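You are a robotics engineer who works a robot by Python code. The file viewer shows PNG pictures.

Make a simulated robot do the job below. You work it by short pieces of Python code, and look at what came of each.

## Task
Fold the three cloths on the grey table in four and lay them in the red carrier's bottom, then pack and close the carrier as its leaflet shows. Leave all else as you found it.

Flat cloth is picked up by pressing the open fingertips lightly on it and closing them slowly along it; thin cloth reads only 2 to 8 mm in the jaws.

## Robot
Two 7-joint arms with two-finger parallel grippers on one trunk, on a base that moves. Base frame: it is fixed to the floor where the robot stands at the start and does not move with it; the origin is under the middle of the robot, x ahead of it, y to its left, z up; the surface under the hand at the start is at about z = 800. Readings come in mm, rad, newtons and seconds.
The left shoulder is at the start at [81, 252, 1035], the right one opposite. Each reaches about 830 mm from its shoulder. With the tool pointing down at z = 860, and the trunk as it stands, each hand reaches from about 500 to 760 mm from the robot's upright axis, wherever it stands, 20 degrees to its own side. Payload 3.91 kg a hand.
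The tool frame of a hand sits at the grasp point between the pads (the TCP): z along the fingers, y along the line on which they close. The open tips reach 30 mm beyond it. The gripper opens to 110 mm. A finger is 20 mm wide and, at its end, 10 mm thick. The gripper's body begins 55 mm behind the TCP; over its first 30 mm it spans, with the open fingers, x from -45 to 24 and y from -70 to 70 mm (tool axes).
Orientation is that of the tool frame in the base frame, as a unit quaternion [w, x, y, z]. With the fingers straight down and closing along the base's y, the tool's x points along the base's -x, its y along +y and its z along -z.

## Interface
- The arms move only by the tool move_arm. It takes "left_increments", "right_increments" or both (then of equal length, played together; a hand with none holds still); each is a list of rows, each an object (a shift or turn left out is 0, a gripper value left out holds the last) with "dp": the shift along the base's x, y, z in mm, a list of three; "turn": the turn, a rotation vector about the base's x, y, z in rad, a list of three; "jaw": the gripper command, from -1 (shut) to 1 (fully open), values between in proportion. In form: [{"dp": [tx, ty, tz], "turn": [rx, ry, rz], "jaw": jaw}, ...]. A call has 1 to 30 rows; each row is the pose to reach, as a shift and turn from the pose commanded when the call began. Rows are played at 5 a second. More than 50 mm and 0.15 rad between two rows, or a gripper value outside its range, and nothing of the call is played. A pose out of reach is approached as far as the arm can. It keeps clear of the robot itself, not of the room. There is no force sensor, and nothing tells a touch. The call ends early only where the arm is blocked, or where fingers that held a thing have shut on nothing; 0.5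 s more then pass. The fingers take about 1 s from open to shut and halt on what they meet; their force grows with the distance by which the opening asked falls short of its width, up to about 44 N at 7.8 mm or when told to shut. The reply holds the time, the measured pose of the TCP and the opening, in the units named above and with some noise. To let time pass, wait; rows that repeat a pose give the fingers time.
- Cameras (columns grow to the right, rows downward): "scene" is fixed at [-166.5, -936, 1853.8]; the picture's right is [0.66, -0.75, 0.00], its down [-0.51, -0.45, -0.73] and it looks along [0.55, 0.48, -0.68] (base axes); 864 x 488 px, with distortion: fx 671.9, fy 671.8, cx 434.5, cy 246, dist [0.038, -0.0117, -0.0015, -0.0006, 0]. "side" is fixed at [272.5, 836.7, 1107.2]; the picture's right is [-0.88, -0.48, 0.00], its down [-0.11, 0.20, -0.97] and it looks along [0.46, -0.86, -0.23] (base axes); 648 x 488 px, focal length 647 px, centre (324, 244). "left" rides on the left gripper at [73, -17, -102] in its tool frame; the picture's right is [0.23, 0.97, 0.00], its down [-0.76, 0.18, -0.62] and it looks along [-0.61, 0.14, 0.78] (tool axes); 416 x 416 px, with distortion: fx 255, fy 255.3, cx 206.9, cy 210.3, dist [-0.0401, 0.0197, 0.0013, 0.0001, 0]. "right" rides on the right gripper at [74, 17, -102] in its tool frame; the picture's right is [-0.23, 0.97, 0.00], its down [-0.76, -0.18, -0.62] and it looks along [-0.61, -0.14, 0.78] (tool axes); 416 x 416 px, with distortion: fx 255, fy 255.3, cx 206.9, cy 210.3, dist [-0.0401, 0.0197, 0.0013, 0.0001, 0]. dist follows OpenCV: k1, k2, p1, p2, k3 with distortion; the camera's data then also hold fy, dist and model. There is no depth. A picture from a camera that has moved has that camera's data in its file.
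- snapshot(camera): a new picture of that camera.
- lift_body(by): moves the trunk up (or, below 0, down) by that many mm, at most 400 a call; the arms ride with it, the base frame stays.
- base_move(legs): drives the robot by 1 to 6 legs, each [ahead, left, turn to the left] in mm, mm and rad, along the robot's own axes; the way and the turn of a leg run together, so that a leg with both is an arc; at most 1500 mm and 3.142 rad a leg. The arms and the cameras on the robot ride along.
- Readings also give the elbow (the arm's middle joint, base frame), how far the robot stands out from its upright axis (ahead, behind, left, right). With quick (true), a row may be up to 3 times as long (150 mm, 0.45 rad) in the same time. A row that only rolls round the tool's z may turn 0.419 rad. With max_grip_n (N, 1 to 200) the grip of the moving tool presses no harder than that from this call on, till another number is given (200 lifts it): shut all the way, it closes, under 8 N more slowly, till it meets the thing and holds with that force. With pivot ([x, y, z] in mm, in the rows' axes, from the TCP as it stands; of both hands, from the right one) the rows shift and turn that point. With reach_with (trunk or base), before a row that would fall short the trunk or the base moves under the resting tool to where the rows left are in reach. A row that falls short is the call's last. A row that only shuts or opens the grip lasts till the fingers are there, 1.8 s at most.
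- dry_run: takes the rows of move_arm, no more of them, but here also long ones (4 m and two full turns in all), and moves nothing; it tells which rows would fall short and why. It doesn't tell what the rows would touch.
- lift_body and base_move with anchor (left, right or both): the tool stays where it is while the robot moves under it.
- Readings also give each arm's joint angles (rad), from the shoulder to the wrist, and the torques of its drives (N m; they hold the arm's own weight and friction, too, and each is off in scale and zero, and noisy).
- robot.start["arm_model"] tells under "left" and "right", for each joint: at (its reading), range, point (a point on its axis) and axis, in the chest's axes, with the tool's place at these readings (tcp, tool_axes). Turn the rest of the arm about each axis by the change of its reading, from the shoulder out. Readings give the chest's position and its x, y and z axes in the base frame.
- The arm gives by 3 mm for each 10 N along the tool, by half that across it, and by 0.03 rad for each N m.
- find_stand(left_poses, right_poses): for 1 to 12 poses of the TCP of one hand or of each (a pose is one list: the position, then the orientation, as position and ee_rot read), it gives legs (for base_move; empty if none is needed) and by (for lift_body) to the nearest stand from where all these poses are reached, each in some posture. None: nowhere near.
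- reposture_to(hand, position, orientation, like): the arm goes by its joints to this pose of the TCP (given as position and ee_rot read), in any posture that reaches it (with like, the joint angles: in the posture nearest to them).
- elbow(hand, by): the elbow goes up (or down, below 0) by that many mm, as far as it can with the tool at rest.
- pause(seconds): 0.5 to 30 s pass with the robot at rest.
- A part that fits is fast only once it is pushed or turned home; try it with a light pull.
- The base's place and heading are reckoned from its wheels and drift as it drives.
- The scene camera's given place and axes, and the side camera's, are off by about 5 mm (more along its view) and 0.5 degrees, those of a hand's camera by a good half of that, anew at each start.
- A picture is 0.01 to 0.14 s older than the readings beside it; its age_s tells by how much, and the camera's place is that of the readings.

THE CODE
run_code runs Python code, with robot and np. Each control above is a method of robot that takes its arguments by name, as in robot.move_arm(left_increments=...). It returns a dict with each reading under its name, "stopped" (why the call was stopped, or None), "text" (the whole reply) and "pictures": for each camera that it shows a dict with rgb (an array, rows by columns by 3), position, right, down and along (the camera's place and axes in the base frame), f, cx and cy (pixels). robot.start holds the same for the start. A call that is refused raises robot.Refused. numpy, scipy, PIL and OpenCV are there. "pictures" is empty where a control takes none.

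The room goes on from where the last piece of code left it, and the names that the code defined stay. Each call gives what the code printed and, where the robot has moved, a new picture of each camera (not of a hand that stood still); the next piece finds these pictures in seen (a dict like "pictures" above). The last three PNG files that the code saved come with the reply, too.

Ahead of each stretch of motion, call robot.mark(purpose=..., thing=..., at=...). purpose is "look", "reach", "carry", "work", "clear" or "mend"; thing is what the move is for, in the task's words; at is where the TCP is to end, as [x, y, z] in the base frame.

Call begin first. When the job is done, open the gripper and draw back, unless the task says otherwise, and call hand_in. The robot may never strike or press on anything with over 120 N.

Request:
begin()

```text
The code runs in /workdir/runs/start0.
clock: 0.0
left_position: [424.6, -81.4, 1000.5]
left_ee_rot: [0.001, 0.001, 1.0, -0.002]
left_gripper_width: 110.2
left_joint angles: [2.461, -0.002, -1.431, 1.536, 1.868, -1.712, 1.578]
left_joint torques: [15.08, 2.14, 8.28, -2.53, -0.15, 0.05, -0.12]
left_elbow: [398.2, 221.8, 1137.9]
right_position: [405.6, -439.3, 1005.6]
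right_ee_rot: [-0.003, 0.001, 1.0, -0.003]
right_gripper_width: 110.2
right_joint angles: [0.489, 1.958, 0.337, 1.957, 2.009, -1.632, 0.485]
right_joint torques: [9.11, 11.25, 8.26, -3.88, 0.11, -0.11, -0.03]
right_elbow: [122.8, -555.8, 1166.9]
trunk travel left (down, up): [-296.0, 218.0]
robot x, y, heading: [1.3, 0.7, 0.002]
stands out: [490.0, 320.0, 310.0, 640.0]
chest position: [64.9, -0.1, 1046.5]
chest axes: [[0.8309, 0.0, -0.5564], [0.0, 1.0, 0.0], [0.5564, 0.0, 0.8309]]
at 0 s; pictures: scene, right, left, side
```

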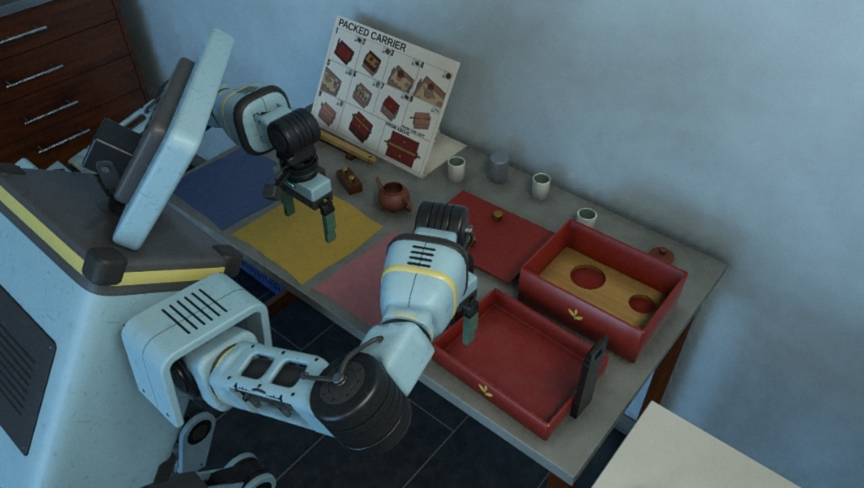

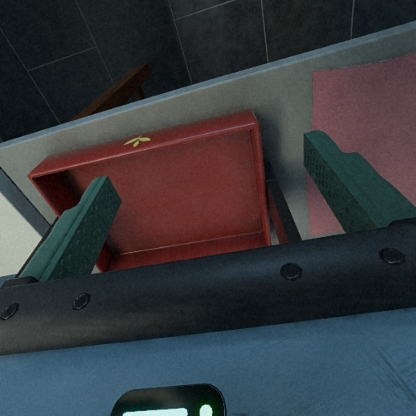

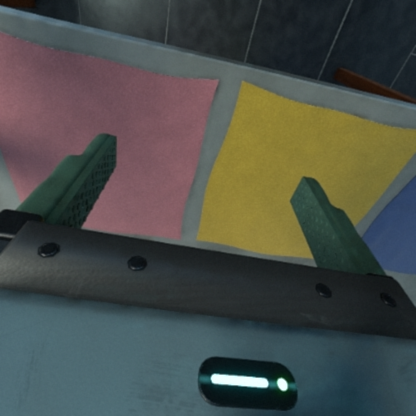

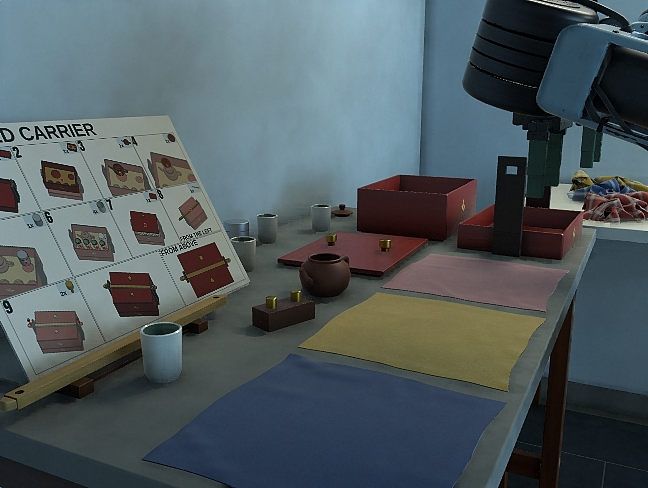

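```python
from PIL import Image
import cv2
print(robot.start.keys())
P=robot.start['pictures']
for k,v in P.items(): print(k,{a:(b if a!='rgb' else b.shape) for a,b in v.items()})
print(robot.start['arm_model'])
def crop(img,x0,y0,x1,y1,s,name):
    im=Image.fromarray(img[y0:y1,x0:x1]).resize((int((x1-x0)*s),int((y1-y0)*s)),Image.LANCZOS); im.save(name)
crop(P['scene']['rgb'],300,5,480,185,6,'a.png')
crop(P['side']['rgb'],0,105,260,420,4,'b.png')
crop(P['scene']['rgb'],400,130,740,460,3,'c.png')
```

```text
dict_keys(['stopped', 'text', 'clock', 'left_position', 'left_ee_rot', 'left_gripper_width', 'left_joint angles', 'left_joint torques', 'left_elbow', 'right_position', 'right_ee_rot', 'right_gripper_width', 'right_joint angles', 'right_joint torques', 'right_elbow', 'trunk travel left (down, up)', 'robot x, y, heading', 'stands out', 'chest position', 'chest axes', 'pictures', 'arm_model'])
scene {'position': array([-166.5, -936. , 1853.8]), 'right': array([ 0.658, -0.753,  0.   ]), 'down': array([-0.5131, -0.4484, -0.7319]), 'along': array([ 0.5511,  0.4816, -0.6814]), 'f': 671.9, 'cx': 434.5, 'cy': 246.0, 'fy': 671.8, 'dist': array([ 0.038 , -0.0117, -0.0015, -0.0006,  0.    ]), 'model': 'radial', 'age_s': 0.071, 'rgb': (488, 864, 3)}
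right {'position': array([ 332.4, -421.9, 1108.7]), 'right': array([ 0.2288,  0.9734, -0.009 ]), 'down': array([ 0.7648, -0.1741,  0.6203]), 'along': array([ 0.6023, -0.1488, -0.7843]), 'f': 255.0, 'cx': 206.9, 'cy': 210.3, 'fy': 255.3, 'dist': array([-0.0401,  0.0197,  0.0013,  0.0001,  0.    ]), 'model': 'radial', 'age_s': 0.087, 'rgb': (416, 416, 3)}
left {'position': array([ 350.3,  -98.9, 1102.8]), 'right': array([-0.225 ,  0.9744, -0.0038]), 'down': array([0.7613, 0.1782, 0.6233]), 'along': array([ 0.6081,  0.1375, -0.7819]), 'f': 255.0, 'cx': 206.9, 'cy': 210.3, 'fy': 255.3, 'dist': array([-0.0401,  0.0197,  0.0013,  0.0001,  0.    ]), 'model': 'radial', 'age_s': 0.086, 'rgb': (416, 416, 3)}
side {'position': array([ 272.5,  836.7, 1107.2]), 'right': array([-0.8799, -0.4752,  0.    ]), 'down': array([-0.1088,  0.2015, -0.9734]), 'along': array([ 0.4626, -0.8565, -0.229 ]), 'f': 647.3, 'cx': 324.0, 'cy': 244.0, 'age_s': 0.082, 'rgb': (488, 648, 3)}
{'left': {'at': [2.46039, -0.00105, -1.4303, 1.53519, 1.8675, -1.71217, 1.5776], 'range': [[-1.15192, 2.96706], [-0.40143, 2.56563], [-2.56563, 2.56563], [0.03491, 2.51327], [-2.86234, 2.86234], [-2.00713, 2.00713], [-3.00197, 3.00197]], 'point': [[20.0, 182.0, 0.0], [20.0, 252.0, 0.0], [82.9, 251.9, 77.6], [226.3, 221.9, 261.2], [236.7, 125.7, 295.7], [218.6, -81.0, 319.7], [249.2, -81.2, 274.0]], 'axis': [[0.0, -1.0, 0.0], [-0.7769, 0.0, 0.6297], [-0.6297, 0.001, -0.7769], [0.7691, -0.14, -0.6236], [0.0869, 0.9896, -0.115], [-0.8303, 0.0082, -0.5572], [-0.5572, 0.003, 0.8304]], 'slides': [False, False, False, False, False, False, False], 'tcp': [324.4, -81.6, 161.9], 'tool_axes': [[-0.8304, 0.0014, -0.5572], [0.0029, 1.0, -0.0017], [0.5572, -0.003, -0.8304]]}, 'right': {'at': [0.48869, 1.95843, 0.3372, 1.95704, 2.0087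, -1.63171, 0.48468], 'range': [[-1.15192, 2.96706], [-0.40143, 2.56563], [-2.56563, 2.56563], [0.03491, 2.51327], [-2.86234, 2.86234], [-2.00713, 2.00713], [-3.00197, 3.00197]], 'point': [[20.0, -182.0, 0.0], [20.0, -252.0, 0.0], [2.3, -344.4, 33.3], [-18.4, -556.4, 132.5], [53.8, -535.0, 202.4], [201.2, -438.0, 314.2], [231.5, -438.4, 268.3]], 'axis': [[0.0, -1.0, 0.0], [-0.8829, 0.0, -0.4695], [-0.1775, -0.9258, 0.3337], [-0.7023, 0.3567, 0.6161], [0.7054, 0.4646, 0.5353], [0.3842, -0.8853, 0.2621], [0.5516, -0.0076, -0.8341]], 'slides': [False, False, False, False, False, False, False], 'tcp': [306.0, -439.4, 155.7], 'tool_axes': [[-0.8341, 0.0011, -0.5516], [0.0051, 1.0, -0.0057], [0.5516, -0.0076, -0.8341]]}}
at 0 s; pictures: a.png, b.png, c.png
```

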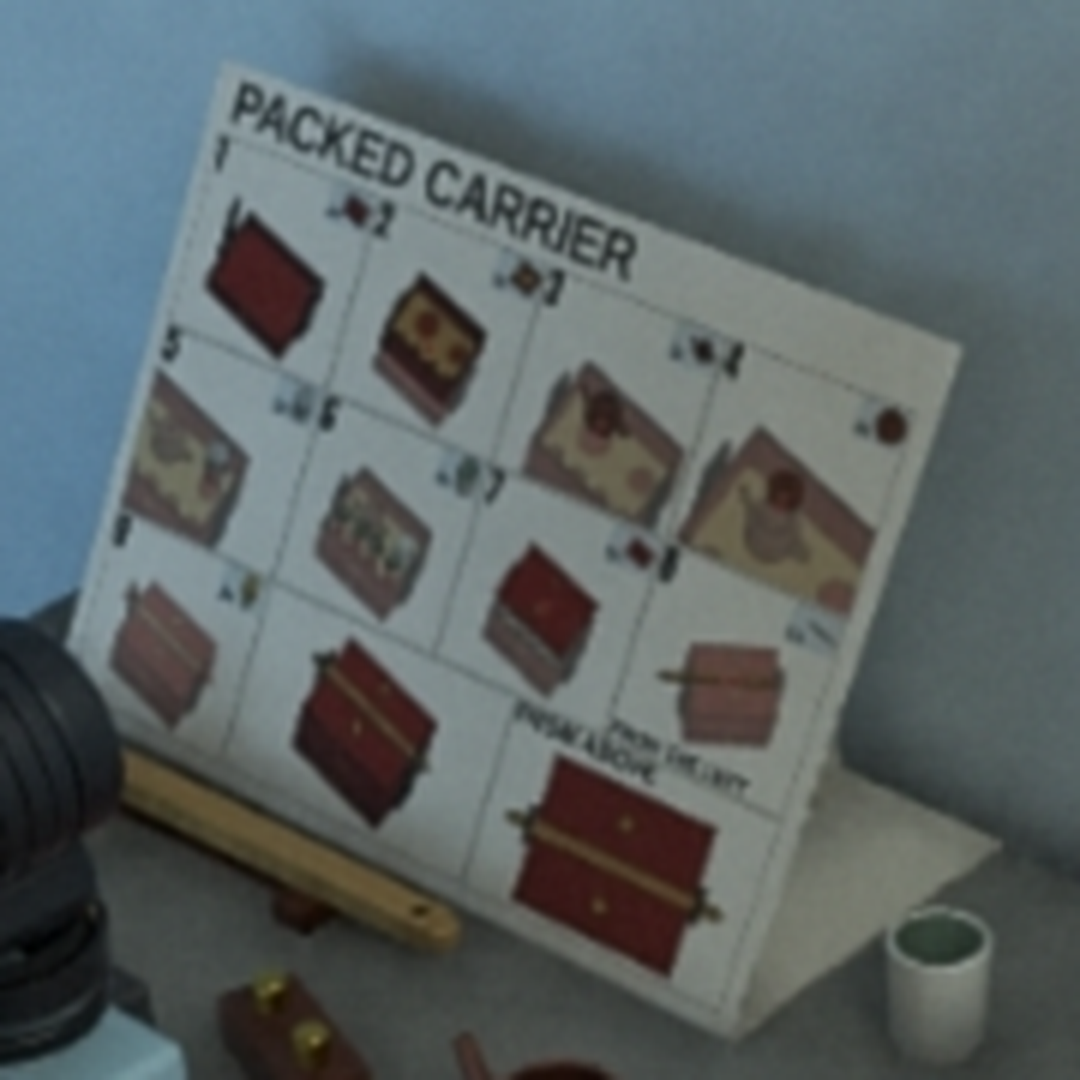

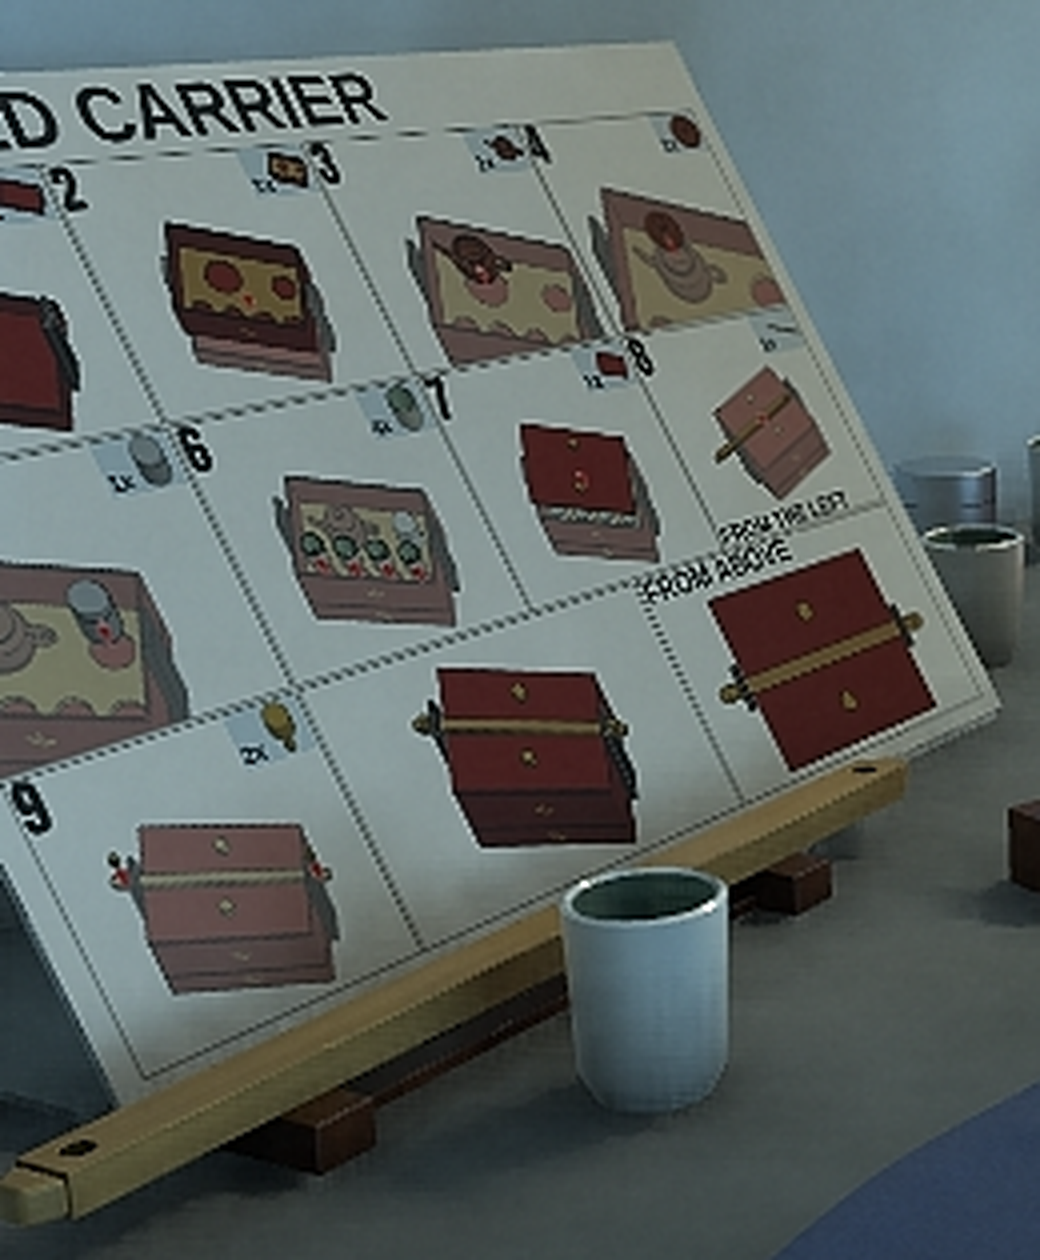

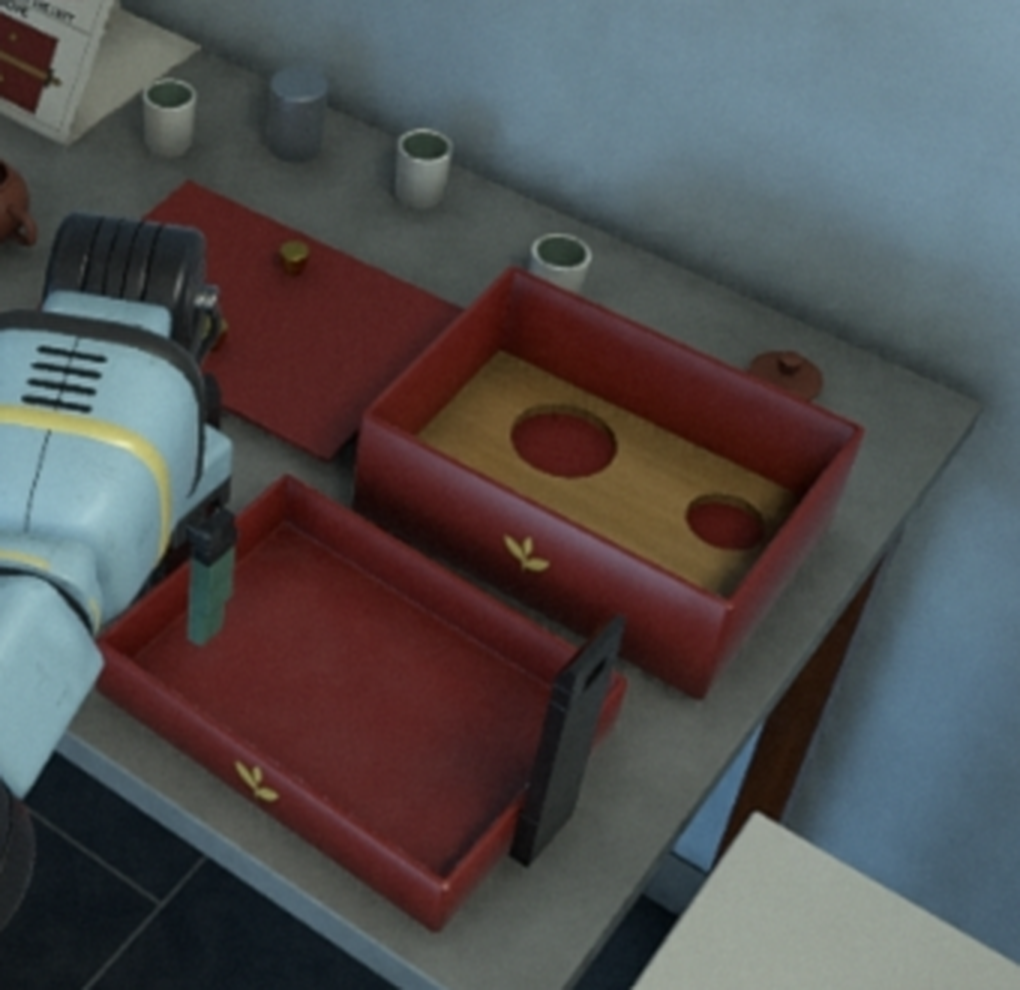

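```python
import time
from scipy.spatial.transform import Rotation as Rot
def avg(cam,n=8):
    ims=[];
    for i in range(n):
        r=robot.snapshot(camera=cam); p=r['pictures'][cam]; ims.append(p['rgb'].astype(float))
    p=dict(p); p['rgb']=np.clip(np.mean(ims,0),0,255).astype(np.uint8); p['f32']=np.mean(ims,0); return p
def KD(p):
    K=np.array([[p['f'],0,p['cx']],[0,p.get('fy',p['f']),p['cy']],[0,0,1.]]); D=np.array(p.get('dist',np.zeros(5)),float); return K,D
def Rm(p):
    R=np.array([p['right'],p['down'],p['along']],float); u,s,vt=np.linalg.svd(R); return u@vt
def ray(p,u,v):
    K,D=KD(p); xy=cv2.undistortPointsIter(np.array([[[u,v]]],float),K,D,None,None,(3,50,1e-9))[0,0]
    d=Rm(p).T@np.array([xy[0],xy[1],1]); return np.array(p['position'],float),d/np.linalg.norm(d)
def onz(p,u,v,z):
    o,d=ray(p,u,v); return o+d*(z-o[2])/d[2]
def proj(p,X):
    K,D=KD(p); X=np.atleast_2d(np.array(X,float)); c=(X-p['position'])@Rm(p).T
    return cv2.projectPoints(c,np.zeros(3),np.zeros(3),K,D)[0][:,0]
def tri(*obs):
    A=np.zeros((3,3));b=np.zeros(3);L=[]
    for p,u,v in obs:
        o,d=ray(p,u,v);M=np.eye(3)-np.outer(d,d);A+=M;b+=M@o;L.append((o,M))
    X=np.linalg.solve(A,b); return X,[round(float(np.linalg.norm(M@(X-o))),1) for o,M in L]
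def zoom(p,x0,y0,x1,y1,s,name,gain=1.0,gamma=0.75,pts=None,step=None,lines=None):
    img=p['rgb'] if isinstance(p,dict) else p
    a=img[y0:y1,x0:x1].astype(float)/255
    a=np.clip((a*gain)**gamma,0,1)*255
    im=cv2.resize(a.astype(np.uint8),None,fx=s,fy=s,interpolation=cv2.INTER_CUBIC)
    im=np.ascontiguousarray(im)
    step=step or (10 if s>=5 else 20 if s>=3 else 50)
    for x in range((x0//step+1)*step,x1,step):
        X=int((x-x0+.5)*s); cv2.line(im,(X,0),(X,8),(255,255,0),1); cv2.putText(im,str(x),(X-12,20),0,0.38,(255,255,0),1)
        for y in range((y0//step+1)*step,y1,step): cv2.circle(im,(X,int((y-y0+.5)*s)),1,(255,255,0),-1)
    for y in range((y0//step+1)*step,y1,step):
        Y=int((y-y0+.5)*s); cv2.line(im,(0,Y),(8,Y),(255,255,0),1); cv2.putText(im,str(y),(10,Y+4),0,0.38,(255,255,0),1)
    if pts is not None:
        for u,v in pts:
            cv2.drawMarker(im,(int((u-x0+.5)*s),int((v-y0+.5)*s)),(0,255,0),cv2.MARKER_CROSS,9,1)
    if lines is not None:
        for L in lines:
            q=((np.array(L)-[x0,y0]+.5)*s*16).astype(np.int32); cv2.polylines(im,[q],False,(0,255,255),1,cv2.LINE_AA,4)
    Image.fromarray(im).save(name)
np.set_printoptions(precision=1,suppress=True,linewidth=160)
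S0=avg('scene',10); D0=avg('side',10); L0=avg('left',6); R0=avg('right',6)
zoom(S0,160,110,460,350,4,'a.png')
zoom(D0,210,140,620,400,3,'b.png')
zoom(D0,0,105,260,420,4,'c.png',step=100)
print(robot.snapshot(camera='side')['clock'])
```

```text
Traceback (most recent call last):
  File "code2", line 50, in <module>
    print(robot.snapshot(camera='side')['clock'])
          ~~~~~~~~~~~~~~~~~~~~~~~~~~~~~^^^^^^^^^
KeyError: 'clock'
at 0 s; pictures: a.png, b.png, c.png
```

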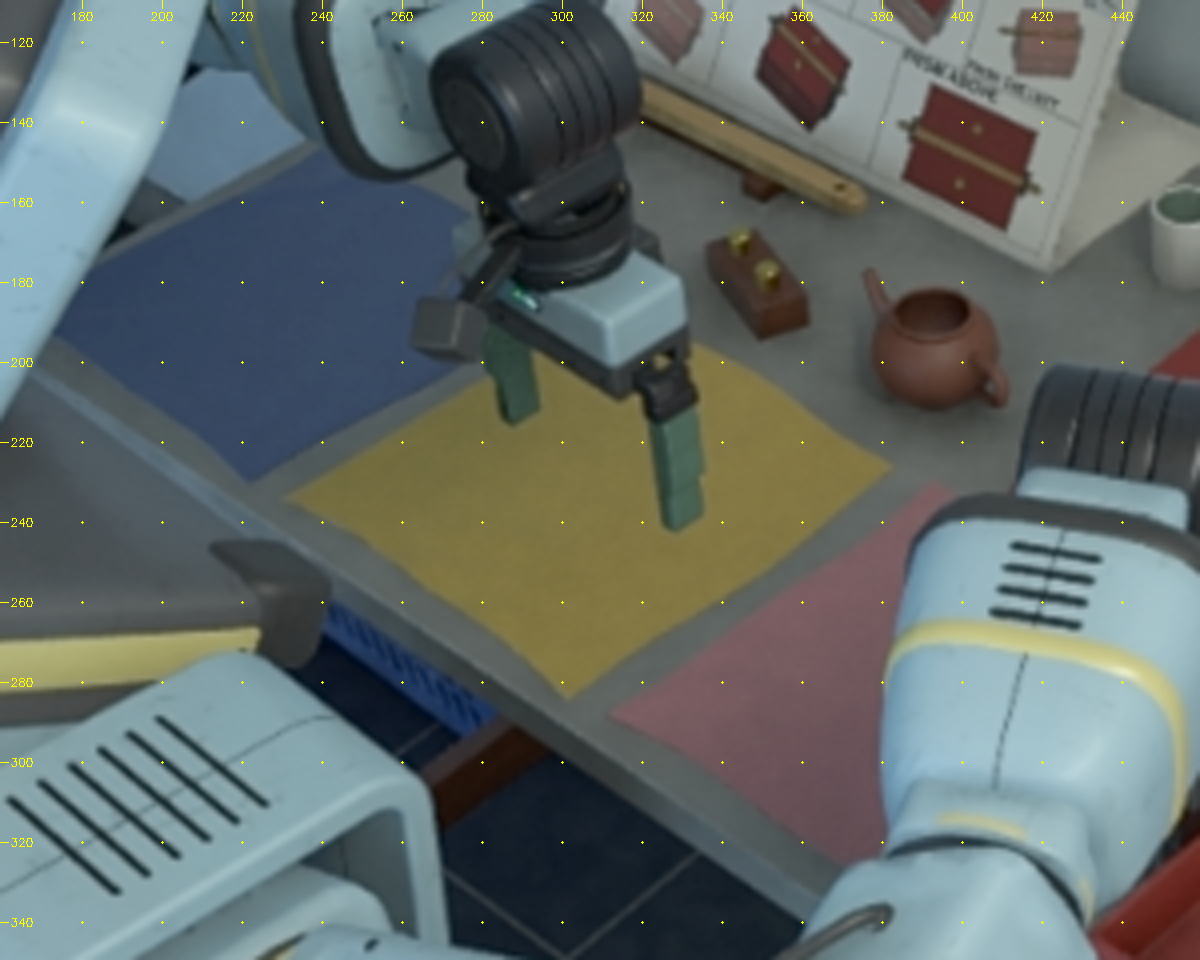

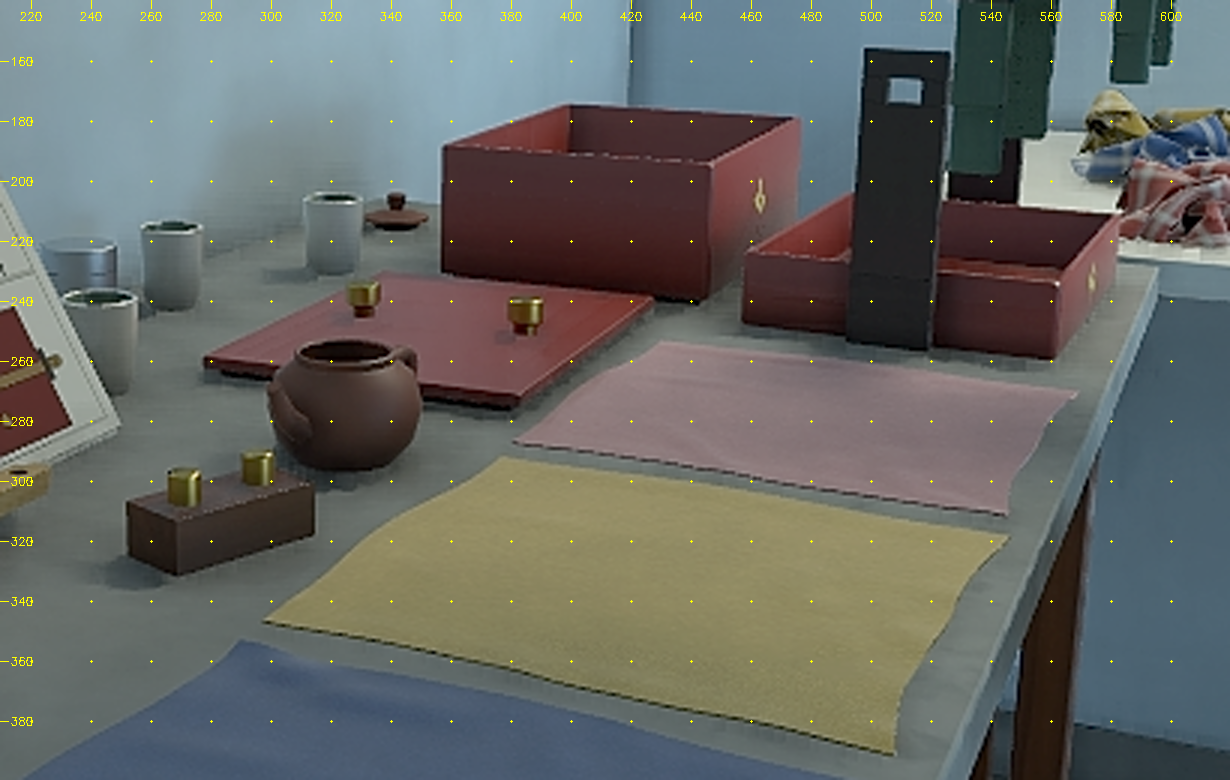

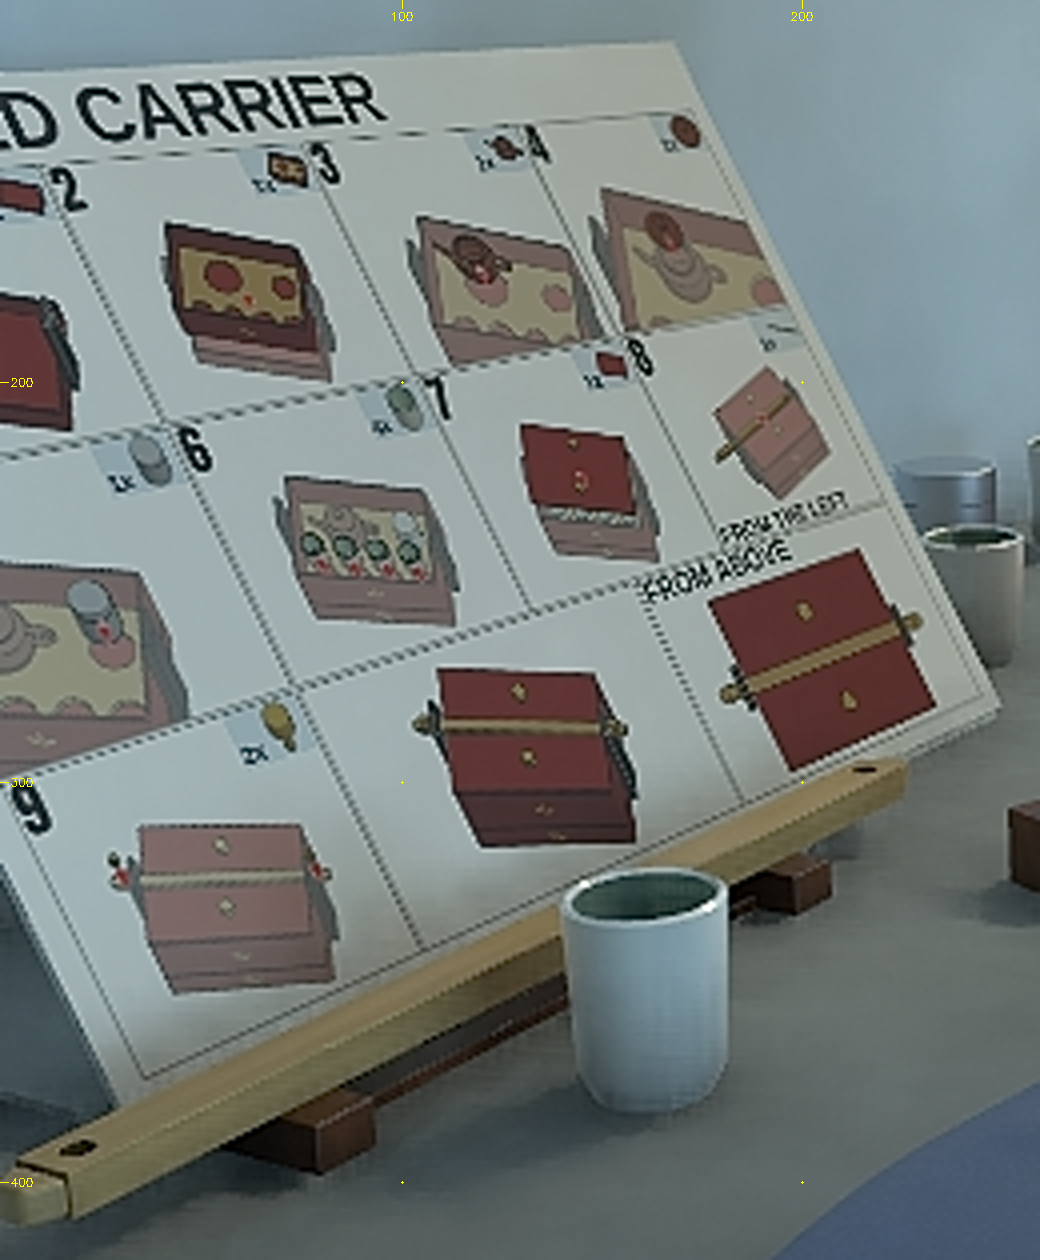

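```python
zoom(S0,420,210,700,450,4.5,'a.png')
zoom(L0,0,0,416,280,3,'b.png')
zoom(R0,0,0,416,280,3,'c.png')
```

```text
at 0 s; pictures: a.png, b.png, c.png
```

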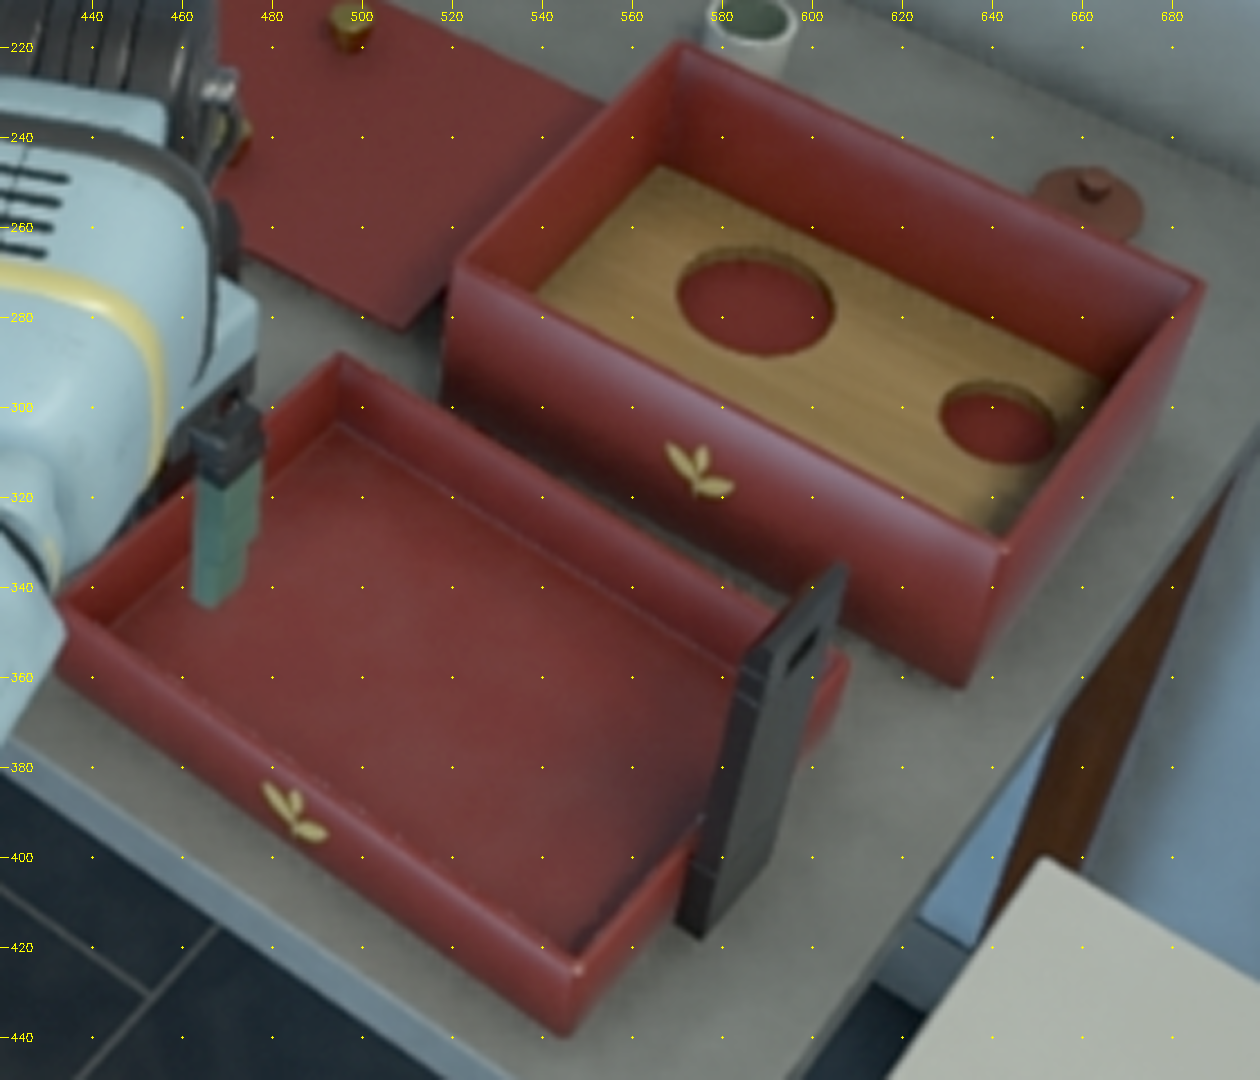

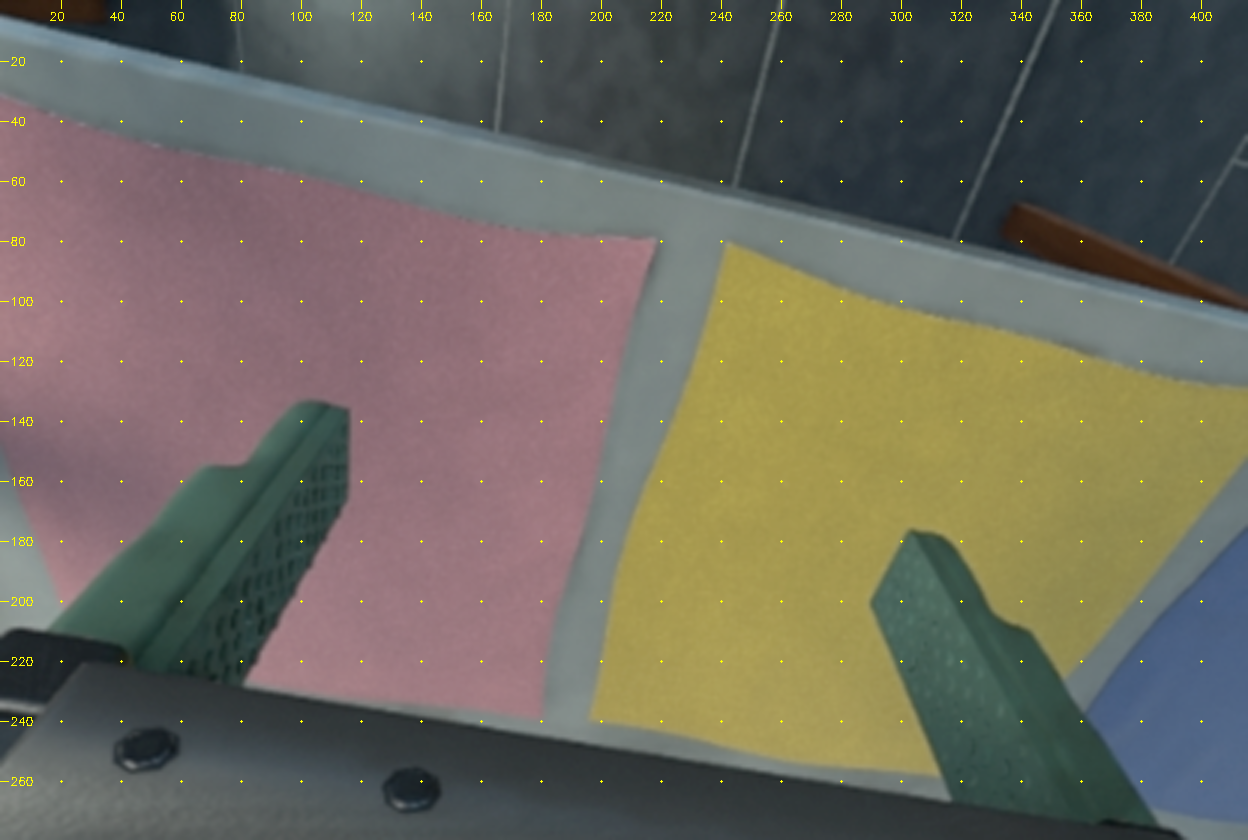

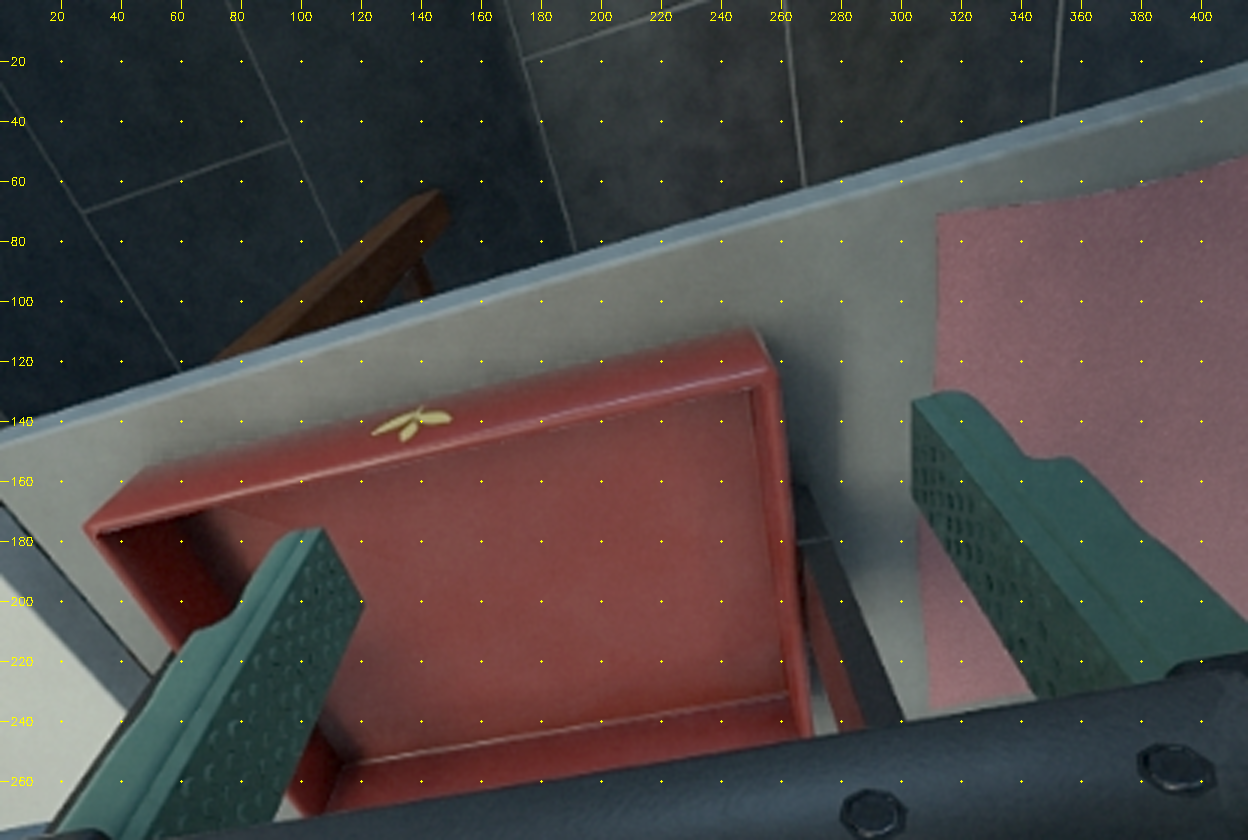

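```python
from scipy.optimize import least_squares
def z2(x0,y0,s): return lambda X,Y:(X/s+x0-.5,Y/s+y0-.5)
sa=z2(160,110,4); sb=z2(420,210,4.5); da=z2(210,140,3); h3=z2(0,0,3)
OBS={
'Ynl':dict(S=sa(285,498),D=da(895,755)),
'Ynr':dict(S=sa(569,700),D=da(1009,536),L=h3(727,241)),
'Yfr':dict(S=sa(893,466),D=da(501,457),L=h3(590,720)),
'Pnl':dict(S=sa(608,715),D=da(1008,514),L=h3(657,239)),
'Pfl':dict(S=sa(934,481),D=da(512,442),L=h3(543,718)),
'Pfr':dict(D=da(660,341),R=h3(930,708)),
'Pnr':dict(D=da(1078,392),R=h3(937,214)),
'Bnr':dict(S=sa(250,483),D=(506,402)),
'pin1':dict(S=sa(740,237),D=da(184,471)),
'pin2':dict(S=sa(768,269),D=da(258,454)),
'T_nl_top':dict(S=sb(52,603),D=da(1059,281),R=h3(776,370)),
'T_nl_bot':dict(D=da(1055,358),R=h3(755,329)),
'T_nr_top':dict(S=sb(579,975),D=da(1121,213),R=h3(84,526)),
'T_nr_bot':dict(S=sb(566,1039),R=h3(147,468)),
'T_fl_top':dict(S=sb(340,351),D=da(744,253)),
'U_nl_top':dict(S=sb(455,264),D=da(711,163)),
'U_nr_top':dict(S=sb(1005,553),D=da(801,118)),
'U_fl_top':dict(S=sb(680,40),D=da(443,146)),
'U_fr_top':dict(S=sb(1207,285),D=da(567,105)),
'potlid':dict(S=sb(1094,178),D=da(396,194)),
'lidknobfar':dict(S=sb(350,14),D=da(364,284)),
'Lid_nr':dict(S=sb(402,330),D=da(654,297)),
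}
cams0=dict(S=S0,D=D0,L=L0,R=R0)
for k,o in OBS.items(): print(k,*tri(*[(cams0[c],*uv) for c,uv in o.items()]))
def adj(p,x):
    q=dict(p); R=Rm(p)@Rot.from_rotvec(x[3:]).as_matrix().T
    q['position']=np.array(p['position'])+x[:3]; q['right'],q['down'],q['along']=R; return q
names=list(OBS); X0=np.array([tri(*[(cams0[c],*uv) for c,uv in OBS[k].items()])[0] for k in names])
onT=['Ynl','Ynr','Yfr','Pnl','Pfl','Pfr','Pnr','Bnr']
def res(x):
    r=[];C={}
    for i,c in enumerate('SDLR'):
        d=x[6*i:6*i+6]; C[c]=adj(cams0[c],d*[1,1,1,.001,.001,.001]); r+=list(d[:3]/(5 if c in'SD' else 4))+list(d[3:]/(8 if c in'SD' else 6))
    X=x[25:].reshape(-1,3)
    for k,Xk in zip(names,X):
        for c,uv in OBS[k].items(): r+=list((proj(C[c],Xk)[0]-uv)/0.6)
        if k in onT: r.append((Xk[2]-x[24]-1)/0.7)
        if k.endswith('bot'): r.append((Xk[2]-x[24])/1.5)
    I=names.index
    for a,b in [('T_nl_top','T_nr_top'),('T_nl_top','T_fl_top'),('U_nl_top','U_nr_top'),('U_nl_top','U_fl_top'),('U_nl_top','U_fr_top'),('pin1','pin2')]: r.append((X[I(a),2]-X[I(b),2])/0.7)
    return np.array(r)
sol=least_squares(res,np.r_[np.zeros(24),800,X0.ravel()],loss='soft_l1')
print(sol.x[:24].reshape(4,6),sol.x[24],sol.cost)
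for k,Xk in zip(names,sol.x[25:].reshape(-1,3)): print(k,Xk)
CAL={c:sol.x[6*i:6*i+6]*[1,1,1,.001,.001,.001] for i,c in enumerate('SDLR')}
S=adj(S0,CAL['S']); D=adj(D0,CAL['D'])
```

```text
Ynl [401.5 192.6 801. ] [1.1, 1.1]
Ynr [403.3 -52.7 801.5] [3.3, 2.5, 4.3]
Yfr [656.7 -50.6 800.2] [2.1, 4.2, 4.8]
Pnl [408.5 -78.  803.2] [3.8, 2.7, 4.8]
Pfl [662.5 -77.4 799.8] [2.9, 4.5, 5.8]
Pfr [ 665.3 -324.2  801.2] [4.6, 4.6]
Pnr [ 410.3 -325.5  802.9] [4.1, 4.1]
Bnr [396.7 219.  801.1] [0.4, 0.4]
pin1 [724.8 143.9 838.6] [3.3, 3.3]
pin2 [711.1 104.7 839. ] [1.8, 1.8]
T_nl_top [ 436.1 -397.   851.1] [3.4, 4.3, 5.4]
T_nl_bot [ 434.8 -394.9  804.6] [3.2, 3.2]
T_nr_top [ 434.  -667.5  851.2] [0.7, 3.9, 3.3]
T_nr_bot [ 432.8 -666.6  801.8] [2.7, 2.7]
T_fl_top [ 636.9 -401.2  849.5] [2.8, 2.8]
U_nl_top [ 672.4 -434.8  902. ] [3.4, 3.4]
U_nr_top [ 683.8 -700.1  901.4] [3.3, 3.3]
U_fl_top [ 870.  -425.5  900.9] [3.4, 3.4]
U_fr_top [ 881.3 -691.9  900.7] [3.4, 3.4]
potlid [ 994.2 -597.8  828.9] [4.3, 4.3]
lidknobfar [ 843.1 -250.7  836.2] [2.2, 2.2]
Lid_nr [ 696.1 -396.   813.9] [3.1, 3.1]
[[-1.7  1.   2.6  1.9  1.2  3.5]
 [ 0.2 -2.1 -4.9 -0.  -0.3 -3.6]
 [-0.3  0.8  3.2  0.6 -1.8  2.2]
 [ 1.3 -0.2 -1.9  7.1 -5.1 -0.2]] 800.4795947861516 10.549208192344501
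Ynl [396.4 201.7 801.4]
Ynr [400.9 -48.  801.2]
Yfr [652.7 -46.7 801.6]
Pnl [406.  -73.3 801.9]
Pfl [658.  -73.2 801.5]
Pfr [ 662.6 -323.1  801.2]
Pnr [ 409.4 -323.6  801.1]
Bnr [392.1 227.8 801.6]
pin1 [718.  150.7 839.8]
pin2 [703.9 111.6 839.7]
T_nl_top [ 434.3 -392.5  849.5]
T_nl_bot [ 434.5 -393.1  801.6]
T_nr_top [ 432.1 -662.2  849.7]
T_nr_bot [ 432.6 -661.3  801.1]
T_fl_top [ 631.6 -394.7  849.2]
U_nl_top [ 667.3 -428.5  900.4]
U_nr_top [ 678.5 -694.5  900.4]
U_fl_top [ 863.4 -419.7  900.4]
U_fr_top [ 874.6 -686.2  900.4]
potlid [ 986.5 -591.8  829. ]
lidknobfar [ 836.1 -244.5  836.1]
Lid_nr [ 690.5 -389.6  813.3]
at 0 s; pictures: none, as the robot has not moved
```

```python
def plan(p,z,x0,x1,y0,y1,s,name=None,gamma=.75,grid=50,pts=None):
    # up = +x, left = +y
    xs=np.arange(x1,x0,-1/s); ys=np.arange(y1,y0,-1/s)
    XX,YY=np.meshgrid(xs,ys,indexing='ij'); Pn=np.stack([XX,YY,np.full_like(XX,z)],-1).reshape(-1,3)
    c=(Pn-p['position'])@Rm(p).T; K,Dd=KD(p)
    x=c[:,0]/c[:,2]; y=c[:,1]/c[:,2]; r2=x*x+y*y; k=1+Dd[0]*r2+Dd[1]*r2*r2
    u=K[0,0]*(x*k+2*Dd[2]*x*y+Dd[3]*(r2+2*x*x))+K[0,2]; v=K[1,1]*(y*k+Dd[2]*(r2+2*y*y)+2*Dd[3]*x*y)+K[1,2]
    u[(c[:,2]<=1)|(r2>2.5)]=-10
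    im=cv2.remap(p['rgb'],u.reshape(XX.shape).astype(np.float32),v.reshape(XX.shape).astype(np.float32),cv2.INTER_CUBIC)
    raw=im.copy()
    if name:
        im=np.ascontiguousarray(((im/255.)**gamma*255).astype(np.uint8))
        for x in range(int(np.ceil(x0/grid))*grid,int(x1),grid):
            cv2.putText(im,str(x),(2,int((x1-x)*s)+4),0,.4,(255,255,0),1)
            for y in range(int(np.ceil(y0/grid))*grid,int(y1),grid): cv2.circle(im,(int(round((y1-y)*s)),int(round((x1-x)*s))),1,(255,255,0),-1)
        for y in range(int(np.ceil(y0/grid))*grid,int(y1),grid): cv2.putText(im,str(y),(int((y1-y)*s)-14,12),0,.4,(255,255,0),1)
        if pts is not None:
            for q in pts: cv2.drawMarker(im,(int(round((y1-q[1])*s)),int(round((x1-q[0])*s))),(0,255,0),cv2.MARKER_CROSS,9,1)
        Image.fromarray(im).save(name)
    return raw
plan(S,801,300,1100,-800,600,1,'a.png');plan(D,801,300,1100,-800,600,1,'b.png')
zoom(S0,430,135,620,250,6,'c.png')
```

```text
at 0 s; pictures: a.png, b.png, c.png
```

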